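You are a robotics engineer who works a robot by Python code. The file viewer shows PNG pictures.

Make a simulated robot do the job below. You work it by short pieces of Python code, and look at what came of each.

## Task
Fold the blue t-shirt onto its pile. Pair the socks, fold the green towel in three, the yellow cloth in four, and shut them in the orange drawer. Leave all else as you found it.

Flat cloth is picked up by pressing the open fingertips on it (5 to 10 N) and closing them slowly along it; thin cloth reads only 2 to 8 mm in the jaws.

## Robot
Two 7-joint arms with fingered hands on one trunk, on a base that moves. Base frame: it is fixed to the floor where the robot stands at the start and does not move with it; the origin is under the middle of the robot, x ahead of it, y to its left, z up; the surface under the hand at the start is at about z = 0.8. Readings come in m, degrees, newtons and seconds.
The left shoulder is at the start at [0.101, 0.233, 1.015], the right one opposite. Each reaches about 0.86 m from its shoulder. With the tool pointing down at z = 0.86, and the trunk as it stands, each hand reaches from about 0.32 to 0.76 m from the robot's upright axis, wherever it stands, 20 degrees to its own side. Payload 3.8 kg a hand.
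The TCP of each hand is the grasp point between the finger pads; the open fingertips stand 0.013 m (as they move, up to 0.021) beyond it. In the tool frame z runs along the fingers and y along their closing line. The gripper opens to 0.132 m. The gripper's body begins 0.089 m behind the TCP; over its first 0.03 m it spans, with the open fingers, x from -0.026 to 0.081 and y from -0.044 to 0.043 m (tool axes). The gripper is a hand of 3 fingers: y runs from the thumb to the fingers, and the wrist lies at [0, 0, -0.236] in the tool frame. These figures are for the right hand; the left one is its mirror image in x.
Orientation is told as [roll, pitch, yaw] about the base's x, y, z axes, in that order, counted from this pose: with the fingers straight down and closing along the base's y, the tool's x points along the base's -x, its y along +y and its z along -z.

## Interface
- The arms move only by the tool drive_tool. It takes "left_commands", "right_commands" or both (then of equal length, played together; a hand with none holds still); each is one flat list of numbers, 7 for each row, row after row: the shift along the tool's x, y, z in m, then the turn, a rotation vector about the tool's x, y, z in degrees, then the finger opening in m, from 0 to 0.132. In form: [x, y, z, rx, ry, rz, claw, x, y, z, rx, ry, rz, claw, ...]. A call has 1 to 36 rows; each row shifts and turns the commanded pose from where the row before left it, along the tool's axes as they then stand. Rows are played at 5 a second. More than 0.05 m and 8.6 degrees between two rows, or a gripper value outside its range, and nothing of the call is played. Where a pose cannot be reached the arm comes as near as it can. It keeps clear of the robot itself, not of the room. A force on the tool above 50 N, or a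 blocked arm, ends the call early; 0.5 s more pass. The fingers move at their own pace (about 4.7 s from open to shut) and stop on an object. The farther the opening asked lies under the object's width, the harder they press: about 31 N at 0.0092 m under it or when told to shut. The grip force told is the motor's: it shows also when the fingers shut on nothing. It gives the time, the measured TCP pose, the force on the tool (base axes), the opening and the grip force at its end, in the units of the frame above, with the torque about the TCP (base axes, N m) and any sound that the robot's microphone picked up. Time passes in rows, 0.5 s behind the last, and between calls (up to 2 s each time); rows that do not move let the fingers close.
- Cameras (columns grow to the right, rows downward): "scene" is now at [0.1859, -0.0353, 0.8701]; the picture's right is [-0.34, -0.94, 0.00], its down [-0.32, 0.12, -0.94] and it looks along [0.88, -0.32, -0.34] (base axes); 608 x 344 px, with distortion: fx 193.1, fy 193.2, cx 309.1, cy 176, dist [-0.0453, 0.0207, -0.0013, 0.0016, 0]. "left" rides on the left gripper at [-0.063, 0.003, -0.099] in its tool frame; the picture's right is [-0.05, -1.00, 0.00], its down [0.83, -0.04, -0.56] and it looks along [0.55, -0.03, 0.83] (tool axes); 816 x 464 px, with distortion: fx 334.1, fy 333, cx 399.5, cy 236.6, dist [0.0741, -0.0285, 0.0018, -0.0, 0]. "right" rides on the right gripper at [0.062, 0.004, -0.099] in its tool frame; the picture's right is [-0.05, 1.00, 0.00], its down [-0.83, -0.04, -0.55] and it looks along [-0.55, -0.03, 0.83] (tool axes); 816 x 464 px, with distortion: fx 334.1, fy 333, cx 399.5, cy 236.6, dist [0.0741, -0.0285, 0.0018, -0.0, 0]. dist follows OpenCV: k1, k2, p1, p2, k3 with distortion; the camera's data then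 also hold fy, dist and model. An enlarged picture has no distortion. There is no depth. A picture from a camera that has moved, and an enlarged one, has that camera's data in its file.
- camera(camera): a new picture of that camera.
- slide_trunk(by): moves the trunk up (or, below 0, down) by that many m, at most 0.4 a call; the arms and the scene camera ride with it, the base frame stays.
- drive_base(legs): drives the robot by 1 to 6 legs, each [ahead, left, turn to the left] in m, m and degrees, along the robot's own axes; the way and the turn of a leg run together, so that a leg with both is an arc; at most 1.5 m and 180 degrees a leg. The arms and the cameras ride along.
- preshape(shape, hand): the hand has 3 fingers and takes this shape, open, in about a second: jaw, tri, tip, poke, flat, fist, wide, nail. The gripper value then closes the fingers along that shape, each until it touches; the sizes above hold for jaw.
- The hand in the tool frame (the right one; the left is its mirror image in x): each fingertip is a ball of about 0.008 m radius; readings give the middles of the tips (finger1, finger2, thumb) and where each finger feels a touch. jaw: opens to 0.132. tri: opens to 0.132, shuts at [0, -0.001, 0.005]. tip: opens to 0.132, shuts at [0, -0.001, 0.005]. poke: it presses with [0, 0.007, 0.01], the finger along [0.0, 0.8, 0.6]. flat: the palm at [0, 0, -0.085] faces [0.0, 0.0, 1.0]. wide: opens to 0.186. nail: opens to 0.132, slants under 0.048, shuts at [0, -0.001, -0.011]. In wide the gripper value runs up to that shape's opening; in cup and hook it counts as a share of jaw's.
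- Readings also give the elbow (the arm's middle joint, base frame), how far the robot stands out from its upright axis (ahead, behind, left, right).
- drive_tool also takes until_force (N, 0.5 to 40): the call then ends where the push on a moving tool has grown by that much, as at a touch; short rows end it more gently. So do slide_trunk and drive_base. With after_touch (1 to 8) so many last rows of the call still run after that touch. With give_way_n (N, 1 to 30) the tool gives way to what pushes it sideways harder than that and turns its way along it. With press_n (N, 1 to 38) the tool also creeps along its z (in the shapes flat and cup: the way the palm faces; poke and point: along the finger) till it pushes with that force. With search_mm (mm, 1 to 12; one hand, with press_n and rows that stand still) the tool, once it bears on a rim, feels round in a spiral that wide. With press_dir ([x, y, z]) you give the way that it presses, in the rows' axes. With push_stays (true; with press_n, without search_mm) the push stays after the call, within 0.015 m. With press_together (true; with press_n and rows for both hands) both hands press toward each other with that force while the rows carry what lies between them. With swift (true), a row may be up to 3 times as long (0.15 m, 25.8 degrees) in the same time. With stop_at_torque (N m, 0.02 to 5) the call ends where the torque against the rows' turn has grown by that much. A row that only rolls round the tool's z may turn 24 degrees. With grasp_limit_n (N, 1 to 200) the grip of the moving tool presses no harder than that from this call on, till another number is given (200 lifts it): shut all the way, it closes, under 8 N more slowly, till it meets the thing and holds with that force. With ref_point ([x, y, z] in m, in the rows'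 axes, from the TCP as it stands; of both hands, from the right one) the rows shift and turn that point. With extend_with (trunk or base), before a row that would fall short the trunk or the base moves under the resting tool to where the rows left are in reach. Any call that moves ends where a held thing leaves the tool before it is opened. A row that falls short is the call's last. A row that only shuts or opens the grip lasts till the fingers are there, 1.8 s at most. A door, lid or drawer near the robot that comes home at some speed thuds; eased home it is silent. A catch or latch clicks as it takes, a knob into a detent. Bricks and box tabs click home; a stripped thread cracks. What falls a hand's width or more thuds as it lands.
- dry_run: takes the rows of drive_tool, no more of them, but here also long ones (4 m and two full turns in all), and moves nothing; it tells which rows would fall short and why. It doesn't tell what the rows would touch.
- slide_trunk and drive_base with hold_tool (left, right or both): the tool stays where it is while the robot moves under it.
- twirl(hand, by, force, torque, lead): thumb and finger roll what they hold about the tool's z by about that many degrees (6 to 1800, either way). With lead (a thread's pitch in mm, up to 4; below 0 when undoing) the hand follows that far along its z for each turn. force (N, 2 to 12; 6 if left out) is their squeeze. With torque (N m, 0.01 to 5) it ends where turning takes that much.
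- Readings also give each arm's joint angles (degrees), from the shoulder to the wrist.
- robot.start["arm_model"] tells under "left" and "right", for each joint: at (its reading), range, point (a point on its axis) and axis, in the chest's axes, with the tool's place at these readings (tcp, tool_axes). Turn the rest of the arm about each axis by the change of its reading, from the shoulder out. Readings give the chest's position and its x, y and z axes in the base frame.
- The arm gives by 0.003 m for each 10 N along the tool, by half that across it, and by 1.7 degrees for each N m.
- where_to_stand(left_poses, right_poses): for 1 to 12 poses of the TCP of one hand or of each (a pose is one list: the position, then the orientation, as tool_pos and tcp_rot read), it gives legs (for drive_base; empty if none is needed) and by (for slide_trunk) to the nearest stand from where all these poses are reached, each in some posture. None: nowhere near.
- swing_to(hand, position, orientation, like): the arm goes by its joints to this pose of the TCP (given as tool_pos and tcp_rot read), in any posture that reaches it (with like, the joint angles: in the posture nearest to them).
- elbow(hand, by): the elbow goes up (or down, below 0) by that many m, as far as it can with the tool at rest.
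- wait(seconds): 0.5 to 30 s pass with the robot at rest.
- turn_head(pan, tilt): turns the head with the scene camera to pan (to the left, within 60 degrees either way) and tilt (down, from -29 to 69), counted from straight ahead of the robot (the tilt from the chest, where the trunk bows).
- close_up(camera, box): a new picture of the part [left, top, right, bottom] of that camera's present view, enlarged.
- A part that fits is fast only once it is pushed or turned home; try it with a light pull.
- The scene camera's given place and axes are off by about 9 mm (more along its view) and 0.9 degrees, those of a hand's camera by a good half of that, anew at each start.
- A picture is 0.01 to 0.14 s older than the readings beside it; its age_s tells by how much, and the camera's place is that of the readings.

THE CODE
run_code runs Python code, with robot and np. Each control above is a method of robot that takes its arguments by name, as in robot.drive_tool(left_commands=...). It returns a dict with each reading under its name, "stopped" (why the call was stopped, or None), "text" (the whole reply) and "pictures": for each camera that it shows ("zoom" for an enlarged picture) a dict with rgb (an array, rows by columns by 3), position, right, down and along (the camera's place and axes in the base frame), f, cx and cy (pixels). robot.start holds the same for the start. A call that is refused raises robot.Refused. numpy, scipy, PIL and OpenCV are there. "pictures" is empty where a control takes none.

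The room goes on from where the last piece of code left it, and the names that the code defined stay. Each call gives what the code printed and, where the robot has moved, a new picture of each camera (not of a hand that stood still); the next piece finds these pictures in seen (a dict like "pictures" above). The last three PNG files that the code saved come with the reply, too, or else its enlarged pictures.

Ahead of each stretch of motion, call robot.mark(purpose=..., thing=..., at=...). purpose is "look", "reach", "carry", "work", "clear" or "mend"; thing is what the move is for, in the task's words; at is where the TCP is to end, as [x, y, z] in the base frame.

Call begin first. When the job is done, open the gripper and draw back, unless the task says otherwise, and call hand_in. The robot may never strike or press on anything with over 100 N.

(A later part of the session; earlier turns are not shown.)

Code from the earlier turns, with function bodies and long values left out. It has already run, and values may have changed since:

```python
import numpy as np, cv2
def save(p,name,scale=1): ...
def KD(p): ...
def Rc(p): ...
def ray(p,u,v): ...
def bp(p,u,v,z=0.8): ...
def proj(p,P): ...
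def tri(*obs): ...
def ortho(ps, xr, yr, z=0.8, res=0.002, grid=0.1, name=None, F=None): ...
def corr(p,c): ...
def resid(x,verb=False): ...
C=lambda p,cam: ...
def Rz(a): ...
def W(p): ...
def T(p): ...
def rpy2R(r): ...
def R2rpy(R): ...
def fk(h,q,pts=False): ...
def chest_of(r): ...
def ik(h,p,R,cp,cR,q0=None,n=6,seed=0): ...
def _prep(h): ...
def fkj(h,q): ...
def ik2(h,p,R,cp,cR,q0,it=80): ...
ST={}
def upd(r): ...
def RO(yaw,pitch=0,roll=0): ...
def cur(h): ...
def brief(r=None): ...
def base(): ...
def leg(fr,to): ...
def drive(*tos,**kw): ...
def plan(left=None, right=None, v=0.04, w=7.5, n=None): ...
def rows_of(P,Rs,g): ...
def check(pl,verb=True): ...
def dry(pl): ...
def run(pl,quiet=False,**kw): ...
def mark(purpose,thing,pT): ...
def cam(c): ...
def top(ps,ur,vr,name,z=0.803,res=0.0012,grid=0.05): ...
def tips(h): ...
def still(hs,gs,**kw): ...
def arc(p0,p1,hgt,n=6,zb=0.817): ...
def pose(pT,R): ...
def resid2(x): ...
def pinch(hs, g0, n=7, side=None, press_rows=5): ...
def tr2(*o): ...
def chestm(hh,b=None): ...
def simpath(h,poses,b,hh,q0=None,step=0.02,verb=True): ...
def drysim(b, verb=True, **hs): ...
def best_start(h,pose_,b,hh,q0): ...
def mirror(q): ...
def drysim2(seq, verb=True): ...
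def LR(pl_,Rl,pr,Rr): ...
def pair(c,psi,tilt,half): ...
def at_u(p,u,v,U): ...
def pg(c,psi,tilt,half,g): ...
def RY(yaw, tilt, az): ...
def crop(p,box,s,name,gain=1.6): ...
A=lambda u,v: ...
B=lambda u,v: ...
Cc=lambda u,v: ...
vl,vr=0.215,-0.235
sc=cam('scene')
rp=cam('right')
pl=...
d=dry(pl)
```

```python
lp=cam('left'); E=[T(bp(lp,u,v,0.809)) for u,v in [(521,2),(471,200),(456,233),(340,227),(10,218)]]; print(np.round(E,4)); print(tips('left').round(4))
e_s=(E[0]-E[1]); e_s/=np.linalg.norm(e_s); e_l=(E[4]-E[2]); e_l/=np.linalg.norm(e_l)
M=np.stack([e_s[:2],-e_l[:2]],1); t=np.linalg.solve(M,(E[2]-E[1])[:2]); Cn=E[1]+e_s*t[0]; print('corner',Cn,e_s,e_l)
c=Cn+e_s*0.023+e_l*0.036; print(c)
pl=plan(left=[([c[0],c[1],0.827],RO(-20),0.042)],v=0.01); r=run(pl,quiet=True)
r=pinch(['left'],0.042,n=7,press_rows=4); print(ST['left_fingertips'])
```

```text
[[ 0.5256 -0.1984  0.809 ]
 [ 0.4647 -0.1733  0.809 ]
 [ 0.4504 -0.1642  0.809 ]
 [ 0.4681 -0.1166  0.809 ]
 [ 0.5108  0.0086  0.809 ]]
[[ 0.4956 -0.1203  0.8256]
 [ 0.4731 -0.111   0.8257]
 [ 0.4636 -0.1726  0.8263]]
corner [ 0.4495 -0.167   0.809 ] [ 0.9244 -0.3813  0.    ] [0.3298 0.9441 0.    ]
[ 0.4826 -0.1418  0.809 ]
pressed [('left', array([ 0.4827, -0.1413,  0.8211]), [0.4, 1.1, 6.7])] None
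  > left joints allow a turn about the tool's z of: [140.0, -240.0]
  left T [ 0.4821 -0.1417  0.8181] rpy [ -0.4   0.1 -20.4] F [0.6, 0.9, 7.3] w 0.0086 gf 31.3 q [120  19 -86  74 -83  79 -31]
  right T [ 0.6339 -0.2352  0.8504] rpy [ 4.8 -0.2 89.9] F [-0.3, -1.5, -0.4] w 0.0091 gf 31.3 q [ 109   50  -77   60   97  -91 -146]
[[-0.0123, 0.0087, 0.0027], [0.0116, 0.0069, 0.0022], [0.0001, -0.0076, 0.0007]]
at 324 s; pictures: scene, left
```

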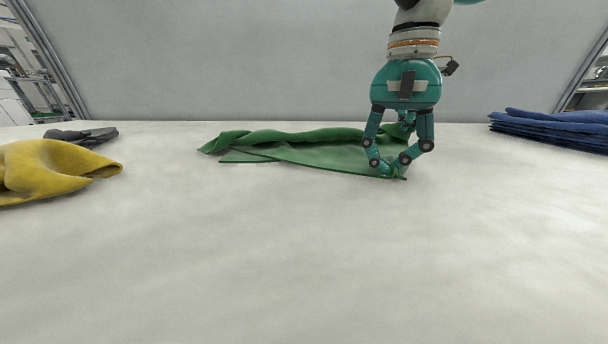

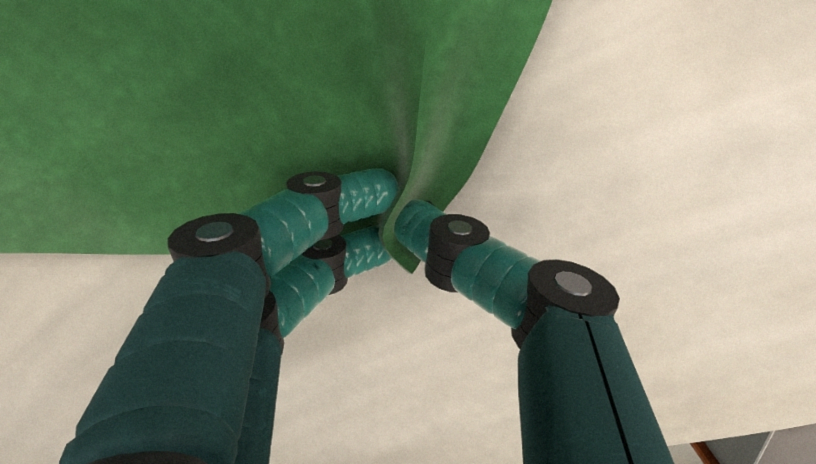

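```python
pl=plan(left=[([0.475,-0.125,0.88],RO(-25),0),([0.47,-0.02,1.03],RO(-55,-12),0),([0.50,0.07,1.20],RO(-82,-35),0),([0.52,0.08,1.35],RO(-90,-60),0)],
        right=[([0.63,-0.23,0.89],RO(90,3),0),([0.60,-0.18,1.03],RO(90,-12),0),([0.54,-0.14,1.20],RO(90,-35),0),([0.52,-0.14,1.35],RO(90,-60),0)],v=[0.015,0.028,0.028,0.028]); d=dry(pl)
if 'every row' in d['text']:
    mark('work','green towel',[0.52,0.08,1.35])
    r=run(pl)
    upd(robot.turn_head(pan=0,tilt=-14)); sc=cam('scene'); crop(sc,(150,0,450,344),3,'s',1.5)
```

```text
DRY every row is in reach
left fingertips at the last pose, as now bent (base frame): [[0.527, -0.052, 1.353], [0.532, -0.029, 1.352], [0.521, -0.038, 1.341]]
right fingertips at the last pose, as now bent (base frame): [[0.473, -0.264, 1.341], [0.478, -0.241, 1.339], [0.482, -0.254, 1.355]]
  > left joints allow a turn about the tool's z of: [60.0, -290.0]
  > right joints allow a turn about the tool's z of: [290.0, -50.0]
  left T [0.5189 0.0811 1.3481] rpy [ 60.1   0.3 -89.6] F [0.4, -1.0, 0.1] w 0.0073 gf 31.3 q [ 156   62  -66   98 -102  100 -114]
  right T [ 0.5224 -0.1379  1.3499] rpy [-60.    0.2  90.2] F [-0.3, 1.6, -0.3] w 0.0088 gf 31.1 q [ 156   63  -66   98   78 -100 -115]
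at 331 s; pictures: scene, right, left, s.png
```

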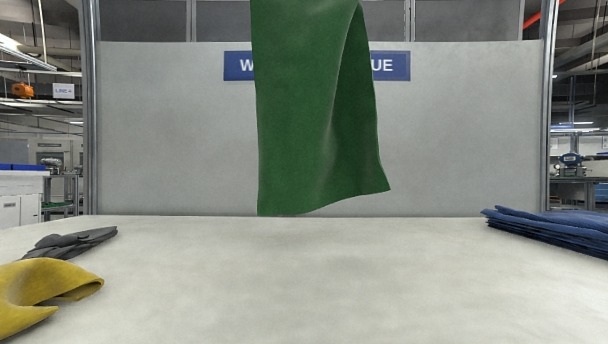

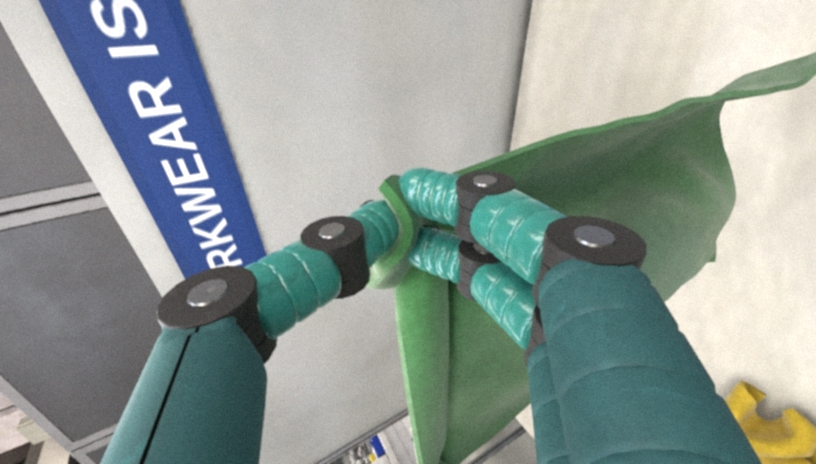

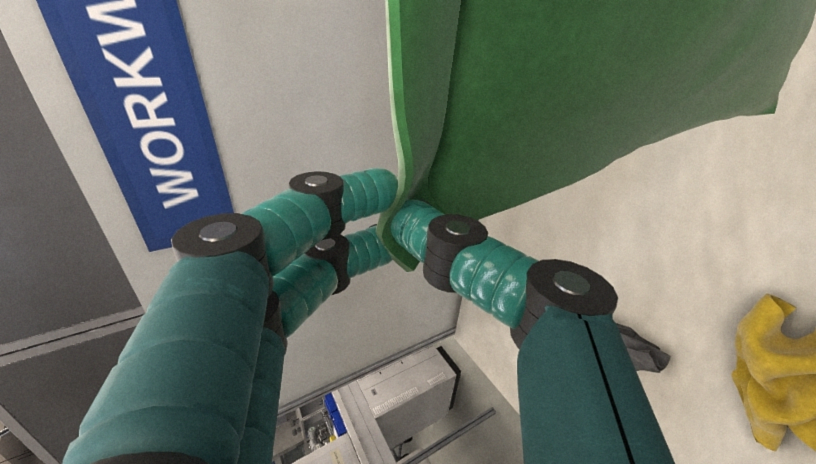

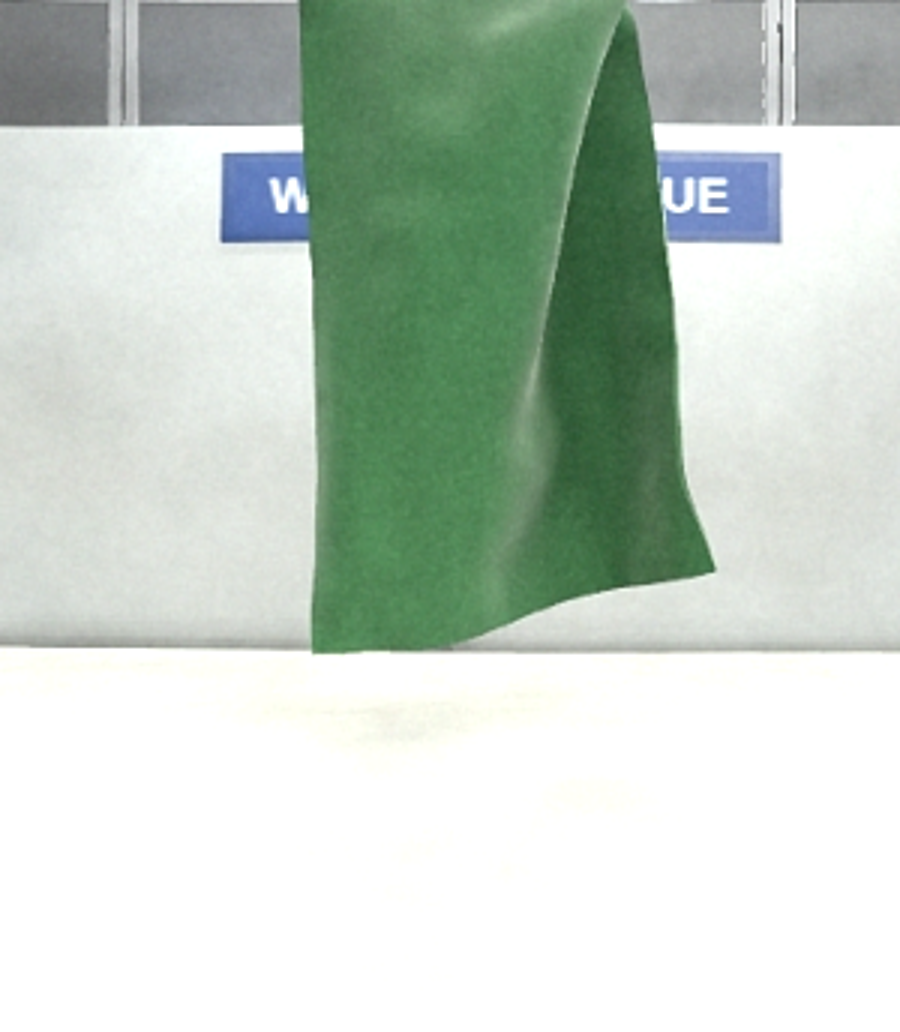

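```python
sc=cam('scene'); rp=cam('right'); lp=cam('left')
print('bottom left',tr2((sc,254.5,217.5),(lp,776,113),(rp,714,261)))
upd(robot.turn_head(pan=0,tilt=-29)); sc=cam('scene')
z=robot.close_up(camera='scene',box=[190,10,430,146])['pictures']['zoom']; crop(z,(0,0,z['rgb'].shape[1],z['rgb'].shape[0]),2,'c',1.6)
```

```text
bottom left (array([0.548, 0.087, 0.898]), array([0.002, 0.   , 0.002]))
at 336 s; pictures: scene, c.png
```

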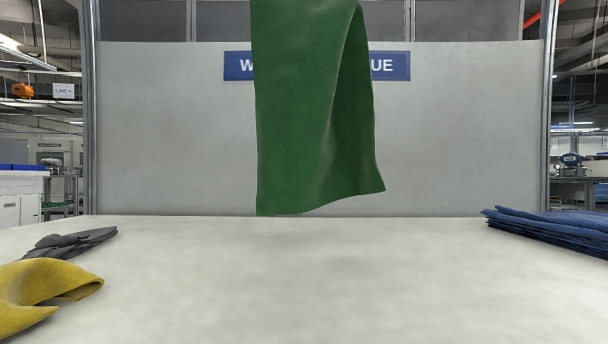

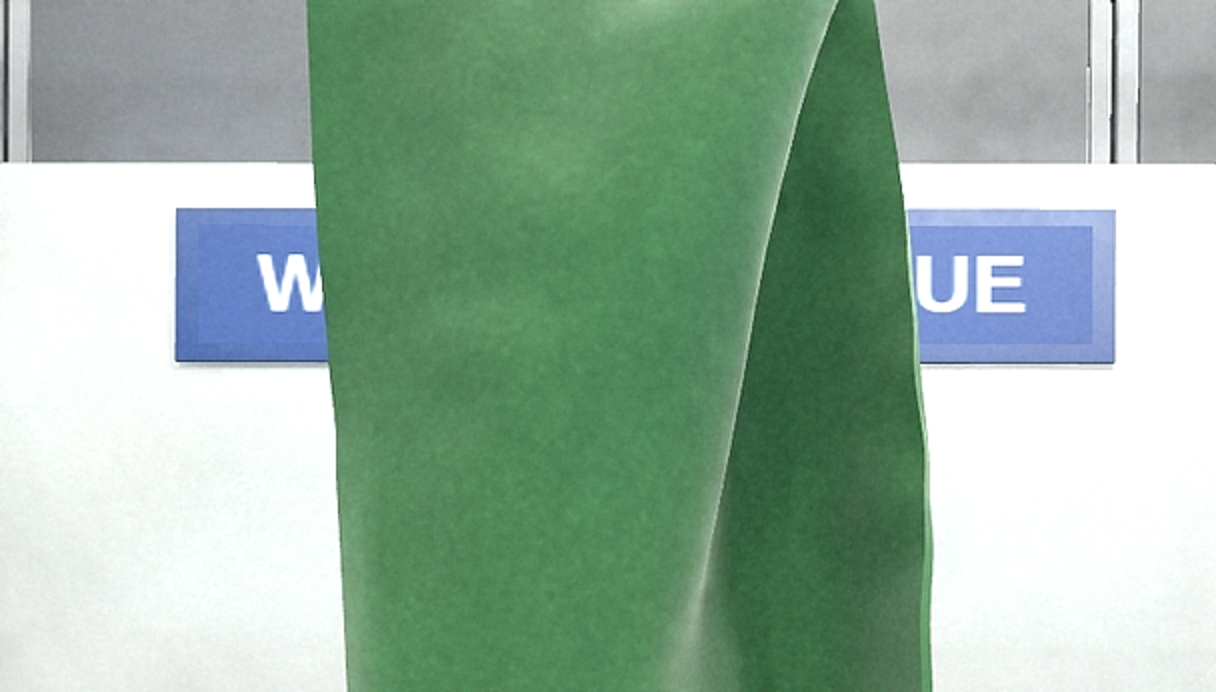

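```python
upd(robot.turn_head(pan=0,tilt=25))
vl,vr=0.085,-0.145
for yr in (140,130,120):
    pl=plan(left=[([0.70,vl,1.315],RO(-90,-72),0),([0.775,vl,1.265],RO(-90,-75),0),([0.69,vl,1.215],RO(-90,-68),0),([0.55,vl,1.09],RO(-90,-45),0),([0.425,vl,0.96],RO(-90,-12),0)],
            right=[([0.70,vr,1.315],RO(100,-72),0),([0.775,vr,1.265],RO(110,-75),0),([0.69,vr,1.215],RO(115,-68),0),([0.55,vr,1.09],RO(yr-10,-45),0),([0.425,vr,0.96],RO(yr,-12),0)],v=[0.035,0.025,0.022,0.025,0.025]); d=dry(pl)
    if 'every row' in d['text']: break
print(yr,len(pl['left'][0]))
if 'every row' in d['text']:
    mark('work','green towel',[0.425,vl,0.96])
    r=run(pl)
    top([cam('right')],(0.25,0.9),(-0.35,0.3),'tr',z=0.809,res=0.0008)
    top([cam('left')],(0.25,0.9),(-0.35,0.3),'tl',z=0.809,res=0.0008)
```

```text
DRY every row is in reach
left fingertips at the last pose, as now bent (base frame): [[0.438, -0.028, 0.959], [0.442, -0.004, 0.958], [0.427, -0.013, 0.958]]
right fingertips at the last pose, as now bent (base frame): [[0.382, -0.252, 0.958], [0.368, -0.233, 0.954], [0.387, -0.233, 0.96]]
140 32
  > left joints allow a turn about the tool's z of: [80.0, -260.0]
  > right joints allow a turn about the tool's z of: [320.0, -30.0]
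  left T [0.4242 0.084  0.9603] rpy [ 12.2   0.  -90.1] F [0.8, -1.0, 0.4] w 0.007 gf 30.8 q [125  66 -75 127 -83  88 -91]
  right T [ 0.4239 -0.1453  0.961 ] rpy [ -7.9   9.3 139.4] F [-0.4, -0.8, -0.4] w 0.0074 gf 30.7 q [ 130   69  -81  128   99  -84 -142]
at 344 s; pictures: scene, right, left, tr.png, tl.png
```

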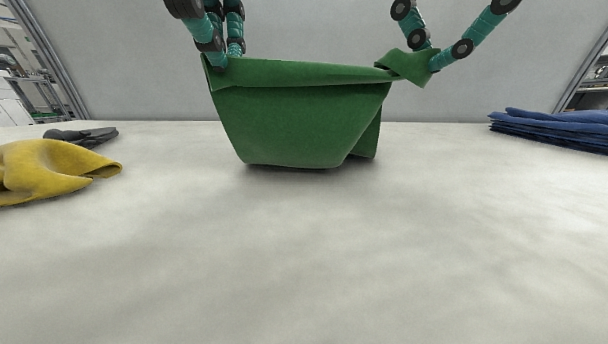

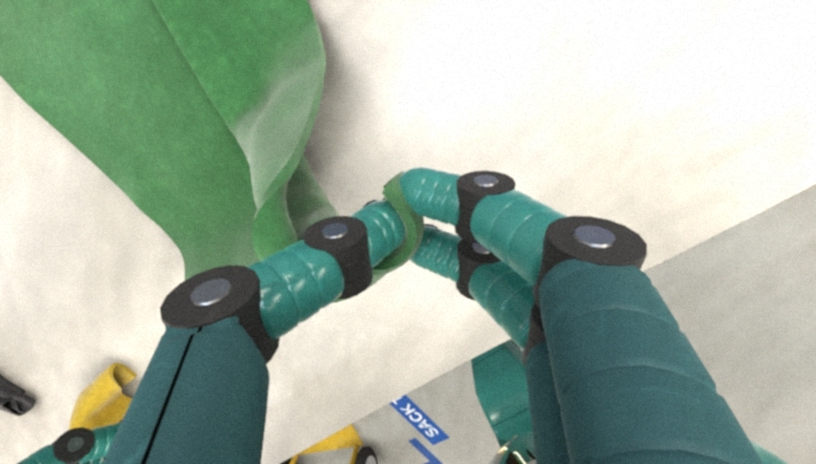

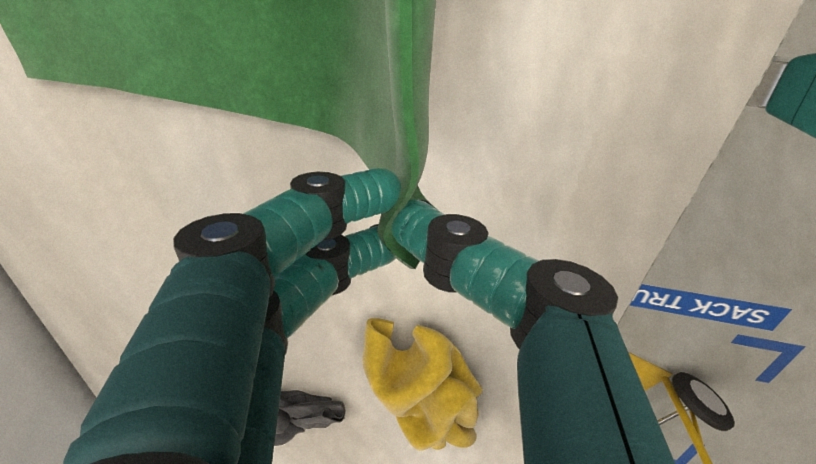

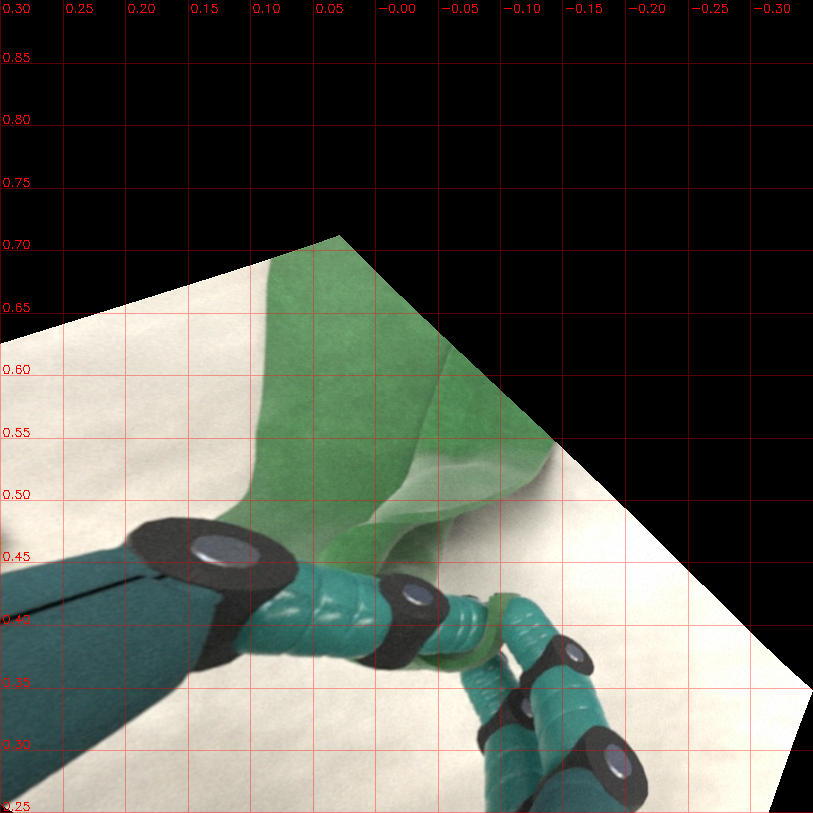

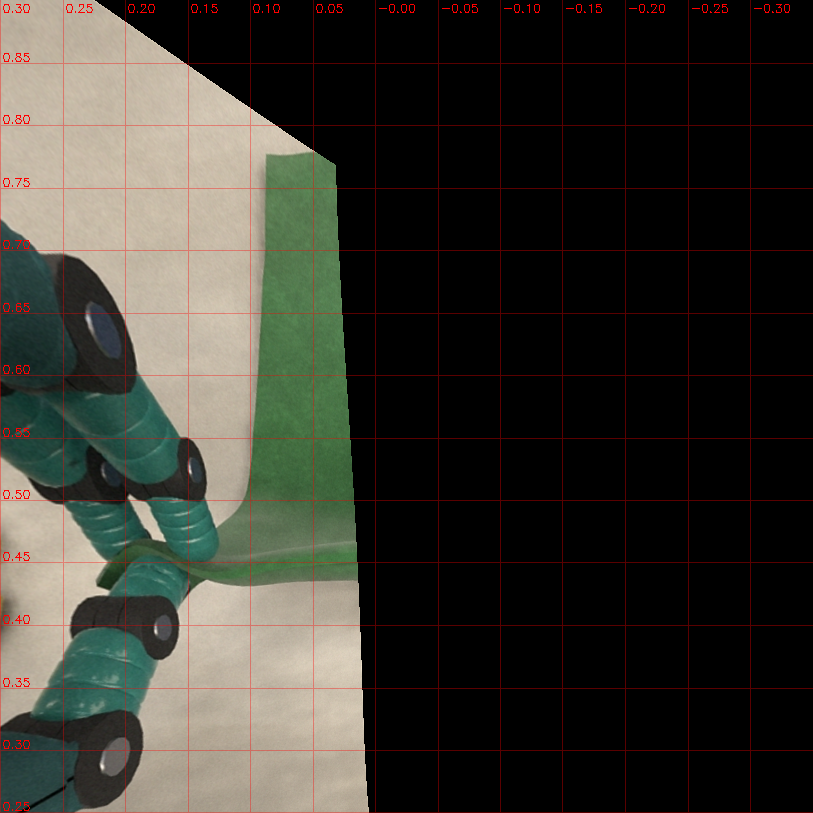

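```python
z=robot.close_up(camera='scene',box=[320,20,470,170])['pictures']['zoom']; crop(z,(0,0,z['rgb'].shape[1],z['rgb'].shape[0]),2,'c',1.7)
z=robot.close_up(camera='right',box=[120,0,520,320])['pictures']['zoom']; crop(z,(0,0,z['rgb'].shape[1],z['rgb'].shape[0]),1.6,'a',1.0)
```

```text
at 344 s; pictures: c.png, a.png
```

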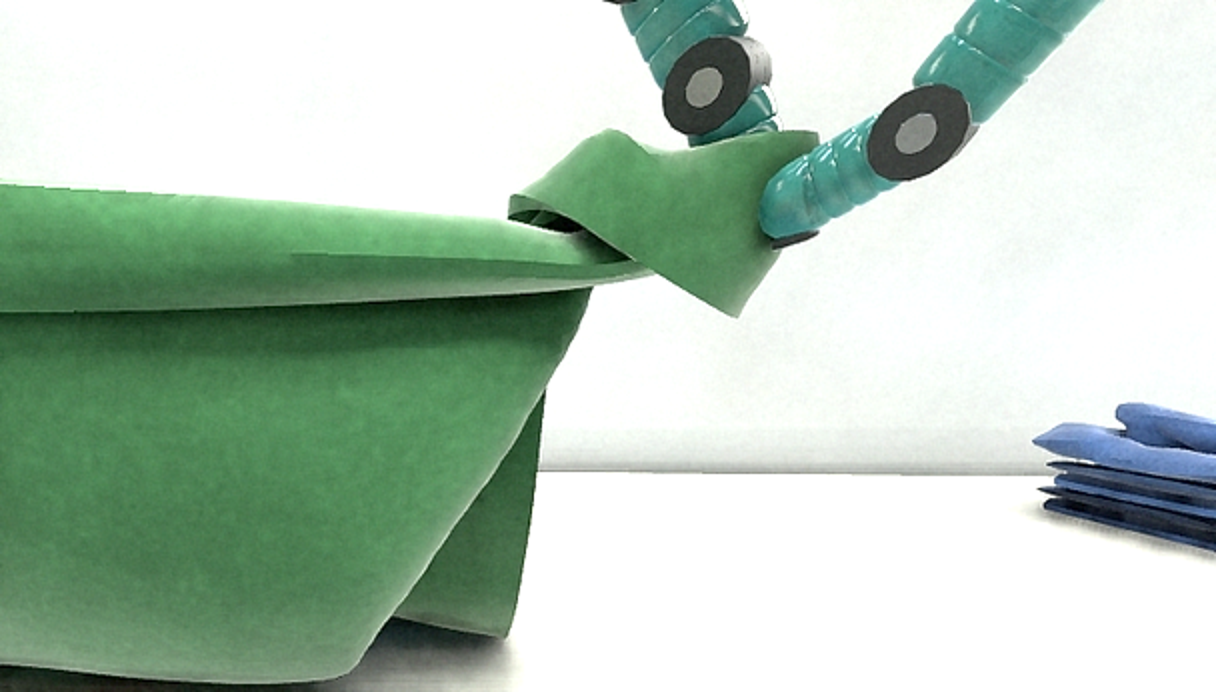

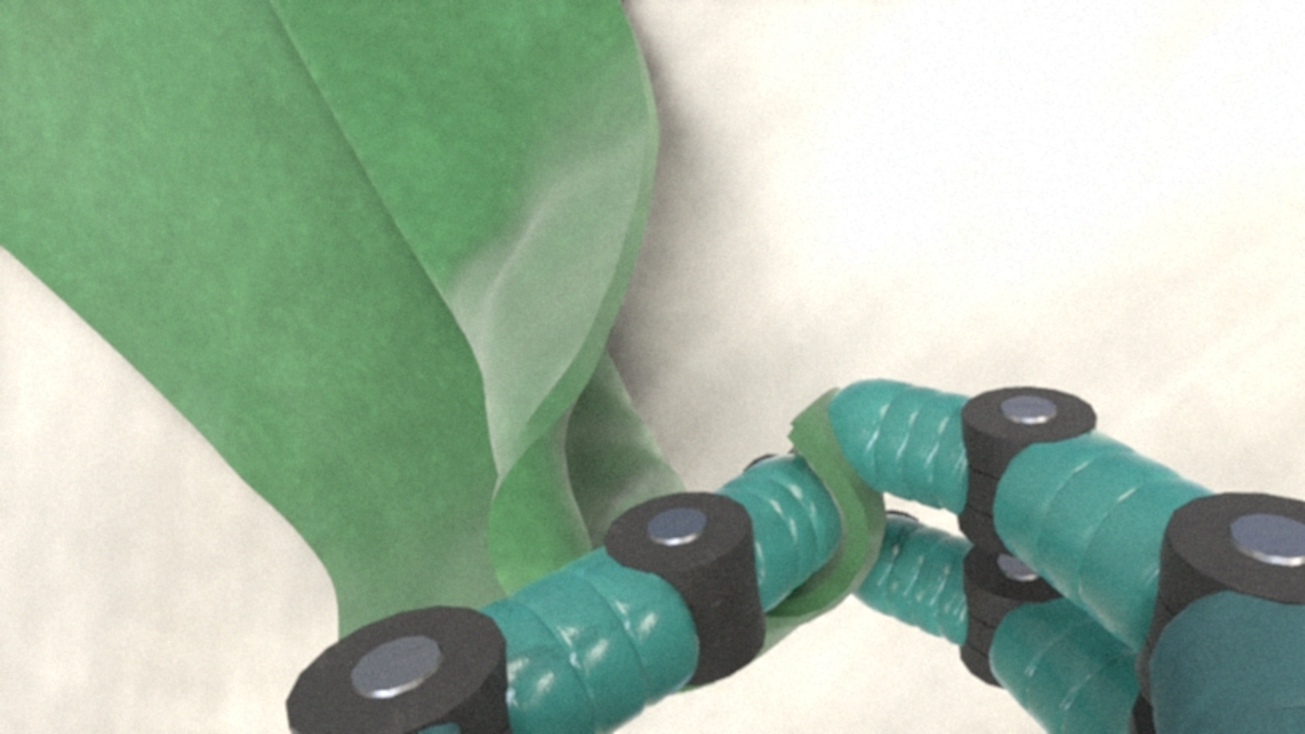

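```python
pl=plan(left=[([0.37,vl,0.895],RO(-90,-5),0),([0.33,vl,0.835],RO(-90,0),0),([0.33,vl,0.835],RO(-90,0),0),([0.33,vl,0.835],RO(-90,0),0)],
        right=[([0.37,vr,0.90],RO(110,-3),0),([0.33,vr-0.005,0.85],RO(90,3),0),([0.325,vr-0.025,0.853],RO(85,3),0.05),([0.35,vr-0.07,0.95],RO(60,0),0.05)],v=0.02,n=[2,2,9,3]); d=dry(pl)
if 'every row' in d['text']:
    mark('mend','green towel',[0.33,vr,0.85])
    r=run(pl)
    top([cam('right'),cam('scene')],(0.25,0.9),(-0.35,0.3),'tr',z=0.809,res=0.0008)
```

```text
DRY every row is in reach
left fingertips at the last pose, as now bent (base frame): [[0.345, -0.006, 0.832], [0.349, 0.018, 0.832], [0.335, 0.009, 0.834]]
right fingertips at the last pose, as now bent (base frame): [[0.279, -0.293, 0.947], [0.295, -0.274, 0.946], [0.298, -0.293, 0.949]]
  > left joints allow a turn about the tool's z of: [90.0, -250.0]
  > right joints allow a turn about the tool's z of: [250.0, -100.0]
  left T [0.3297 0.0848 0.8351] rpy [  0.   -0.3 -89.8] F [0.8, -0.1, 0.8] w 0.007 gf 31.3 q [111  62 -82 139 -91  80 -79]
  right T [ 0.3501 -0.2149  0.9502] rpy [ 0.3  0.  60.1] F [0.3, -0.8, -0.5] w 0.0494 gf 0.1 q [130  85 -84 137 112 -84 -71]
at 349 s; pictures: scene, right, left, tr.png
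```

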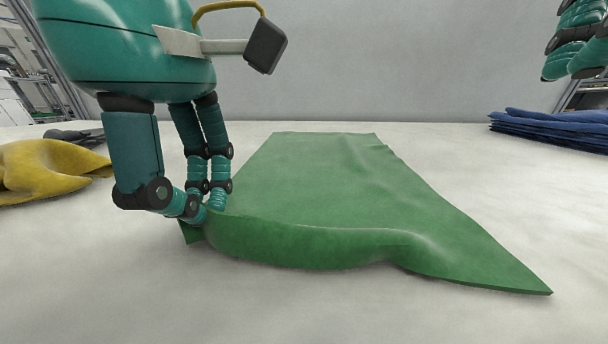

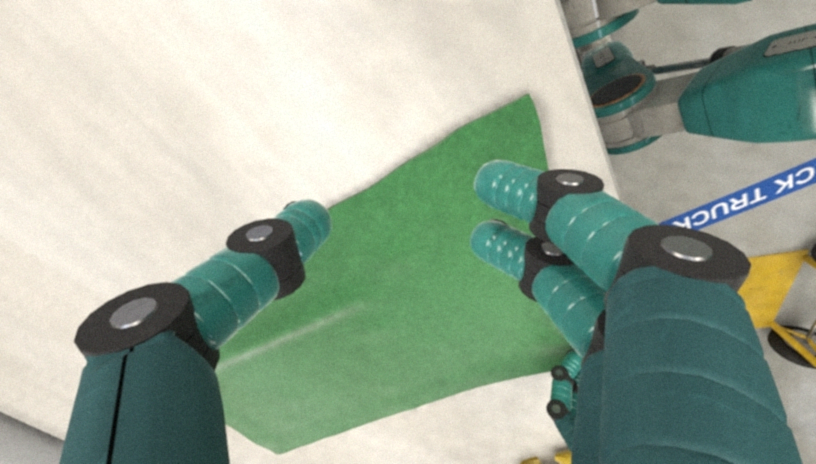

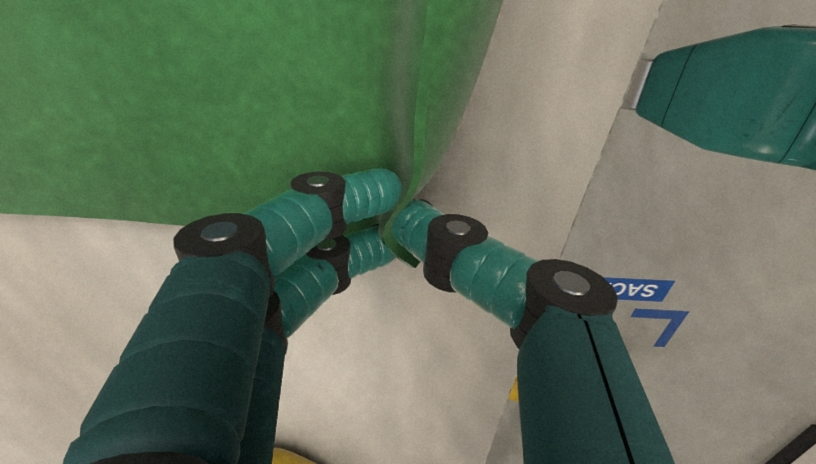

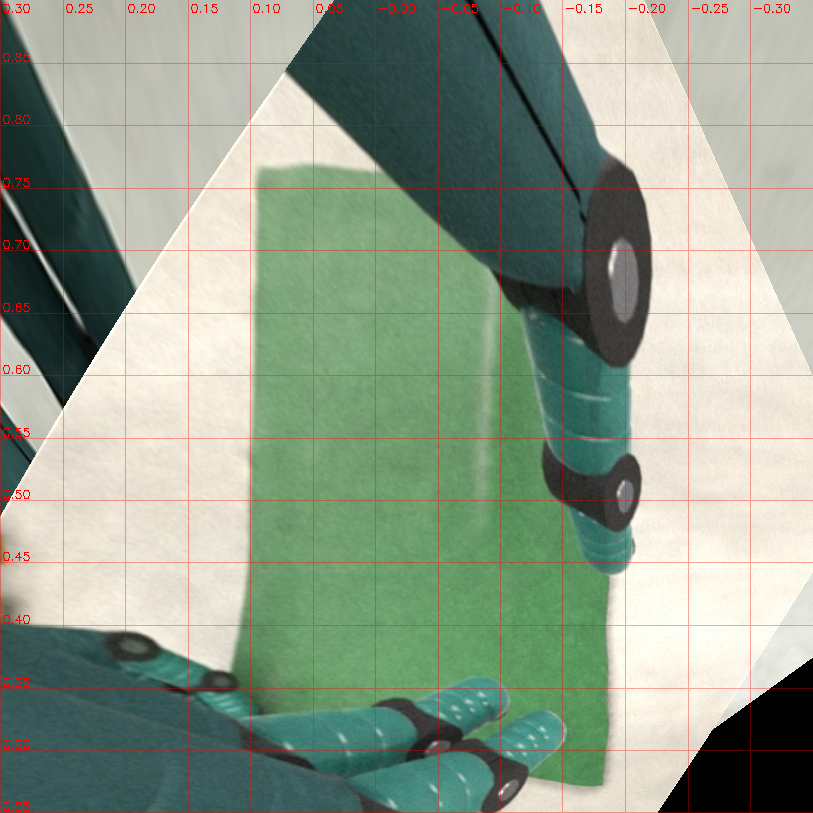

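```python
rp=cam('right'); sc=cam('scene')
print('near right',T(bp(rp,529,95,0.809)),T(bp(sc,553,293,0.809)),'far right',T(bp(sc,374,133.5,0.809)),'far left',T(bp(sc,273,132,0.809)),T(bp(rp,279,453,0.809)))
top([sc],(0.25,0.9),(-0.35,0.3),'t',z=0.809,res=0.0008)
pl=plan(right=[([0.315,-0.163,0.87],RO(88),0.042),([0.309,-0.16,0.828],RO(88),0.042)],v=[0.03,0.015]); d=dry(pl)
if 'every row' in d['text']:
    mark('reach','green towel',[0.309,-0.16,0.82])
    r=run(pl,quiet=True)
    r=pinch(['right'],0.042,n=7,press_rows=5,side={'right':-1}); print(ST['right_fingertips'])
```

```text
near right [ 0.272 -0.18   0.809] [ 0.2727 -0.1783  0.809 ] far right [ 0.7467 -0.2024  0.809 ] far left [0.7533 0.0913 0.809 ] [0.7613 0.0923 0.809 ]
DRY every row is in reach
right fingertips at the last pose, as now bent (base frame): [[0.23, -0.229, 0.822], [0.236, -0.206, 0.822], [0.298, -0.235, 0.823]]
pressed [('right', array([ 0.3097, -0.16  ,  0.8179]), [-0.4, -1.9, 5.5])] None
  > right joints allow a turn about the tool's z of: [250.0, -90.0]
  left T [0.3293 0.085  0.8352] rpy [  0.1  -0.3 -89.9] F [0.6, 0.1, 0.8] w 0.007 gf 31.4 q [111  62 -82 139 -91  80 -79]
  right T [ 0.3296 -0.1609  0.8159] rpy [-0.1  0.1 87.9] F [-1.6, -1.4, 8.1] w 0.0137 gf 30.7 q [  76   54  -46  140   79 -108  -83]
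[[0.0114, 0.0122, 0.002], [-0.0122, 0.0103, 0.0031], [0.0002, -0.0056, -0.0004]]
at 356 s; pictures: scene, right, t.png
```

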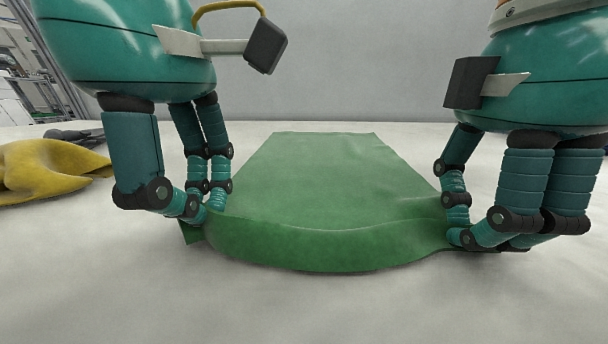

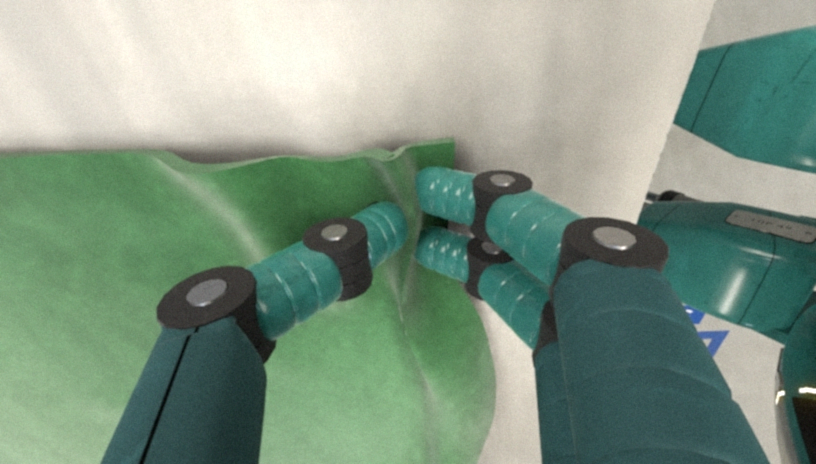

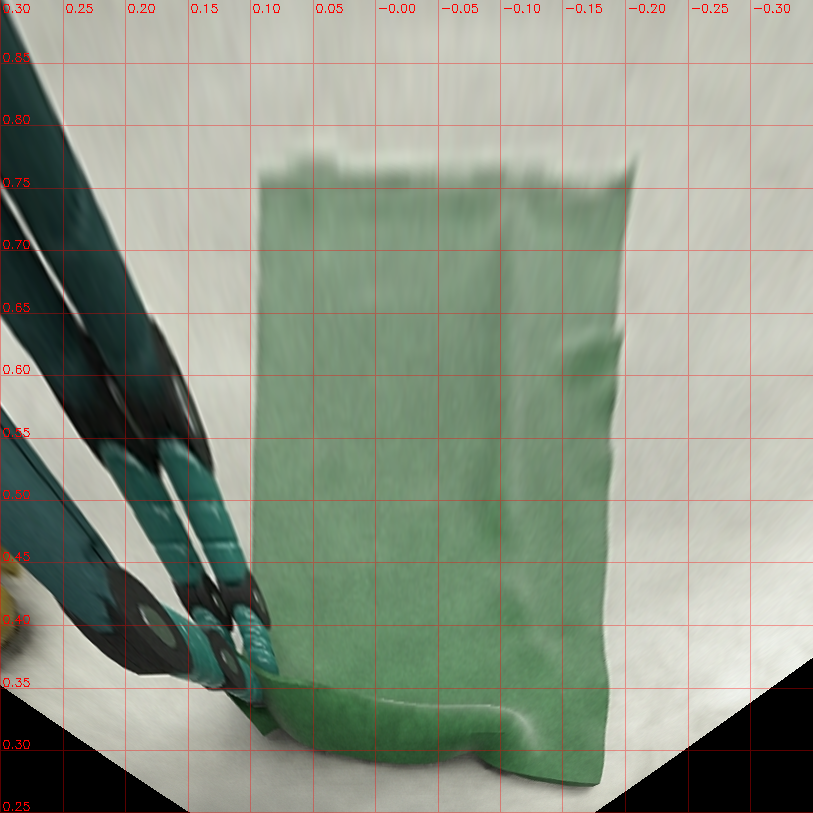

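```python
pl=plan(left=[([0.355,0.084,0.885],RO(-90,3),0),([0.425,0.082,0.935],RO(-90,10),0),([0.49,0.08,0.895],RO(-90,20),0),([0.528,0.079,0.85],RO(-90,24),0)],
        right=[([0.35,-0.162,0.875],RO(88,3),0),([0.416,-0.164,0.93],RO(88,10),0),([0.48,-0.166,0.892],RO(88,20),0),([0.518,-0.167,0.847],RO(88,24),0)],v=0.018); d=dry(pl)
if 'every row' in d['text']:
    mark('work','green towel',[0.528,0.079,0.85])
    r=run(pl)
    top([cam('right'),cam('scene')],(0.25,0.9),(-0.35,0.3),'tr',z=0.815,res=0.0008)
    sc=cam('scene')
```

```text
DRY every row is in reach
left fingertips at the last pose, as now bent (base frame): [[0.535, -0.056, 0.843], [0.539, -0.033, 0.843], [0.527, -0.042, 0.85]]
right fingertips at the last pose, as now bent (base frame): [[0.452, -0.289, 0.847], [0.459, -0.266, 0.846], [0.472, -0.282, 0.842]]
  > left joints allow a turn about the tool's z of: [40.0, -330.0]
  > right joints allow a turn about the tool's z of: [310.0, -40.0]
  left T [0.5286 0.078  0.8486] rpy [-24.3   0.2 -90.2] F [0.4, 0.0, 0.8] w 0.007 gf 31.0 q [ 112   41  -81   64  -68  101 -133]
  right T [ 0.5178 -0.1678  0.8438] rpy [23.8  1.  88.1] F [-0.4, -1.9, -1.1] w 0.0121 gf 30.8 q [ 104   47  -70   72  105 -105 -128]
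at 360 s; pictures: scene, right, left, tr.png
```

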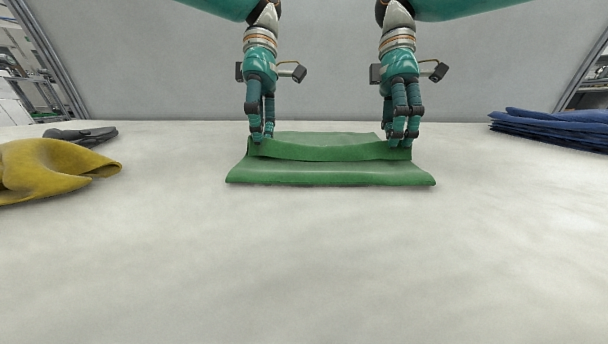

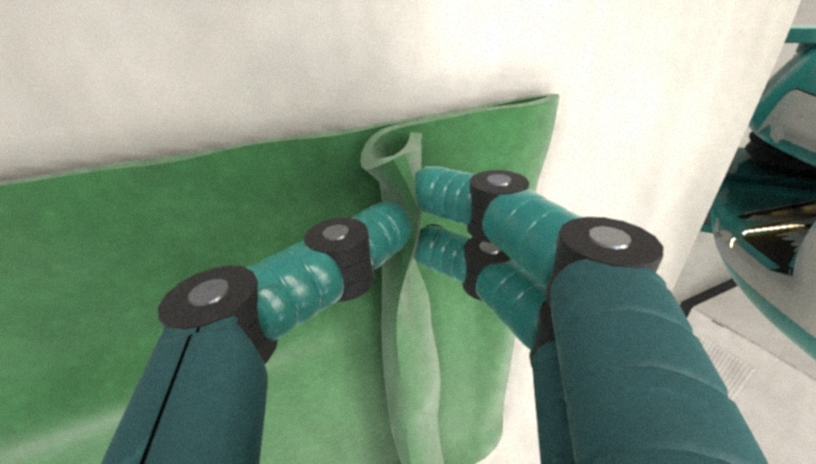

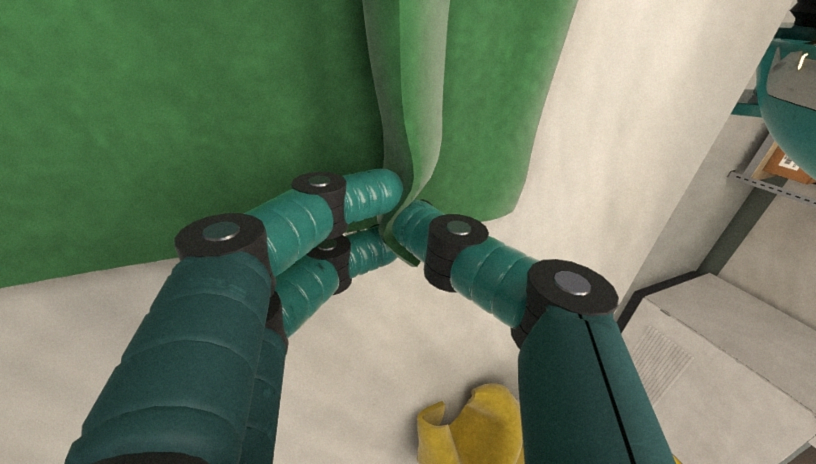

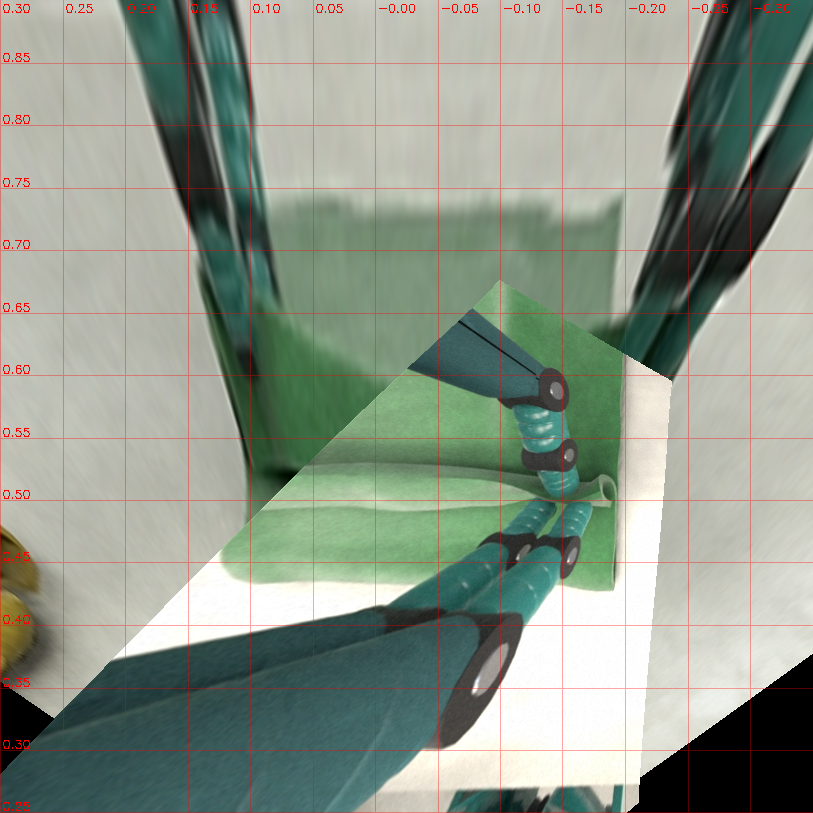

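```python
pl=plan(left=[([0.532,0.078,0.855],RO(-90,22),0.045),([0.55,0.078,0.90],RO(-90,12),0.045),([0.60,0.075,0.95],RO(-90,0),0.042)],
        right=[([0.522,-0.168,0.852],RO(88,22),0.045),([0.54,-0.17,0.90],RO(88,12),0.045),([0.59,-0.175,0.95],RO(88,0),0.042)],v=0.02,n=[8,2,3]); d=dry(pl)
if 'every row' in d['text']:
    mark('clear','green towel',[0.60,0.075,0.95])
    r=run(pl)
    top([cam('right'),cam('scene')],(0.3,0.85),(-0.3,0.2),'tr',z=0.813,res=0.0007)
    z=robot.close_up(camera='scene',box=[200,105,460,200])['pictures']['zoom']; crop(z,(0,0,z['rgb'].shape[1],z['rgb'].shape[0]),2,'c',1.1)
```

```text
DRY every row is in reach
left fingertips at the last pose, as now bent (base frame): [[0.606, -0.076, 0.947], [0.61, -0.052, 0.947], [0.596, -0.061, 0.949]]
right fingertips at the last pose, as now bent (base frame): [[0.522, -0.313, 0.946], [0.528, -0.29, 0.947], [0.541, -0.305, 0.95]]
  > left joints allow a turn about the tool's z of: [40.0, -310.0]
  > right joints allow a turn about the tool's z of: [300.0, -40.0]
  left T [0.6003 0.0751 0.9496] rpy [ -0.2   0.  -89.8] F [0.9, 0.2, 1.0] w 0.0419 gf 0.1 q [ 124   46  -80   70  -77   93 -129]
  right T [ 0.5908 -0.1752  0.9507] rpy [ 0.4 -0.3 88. ] F [-0.3, -1.4, -0.7] w 0.041 gf 0.0 q [ 114   54  -66   77   95 -100 -127]
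at 363 s; pictures: scene, right, left, tr.png, c.png
```

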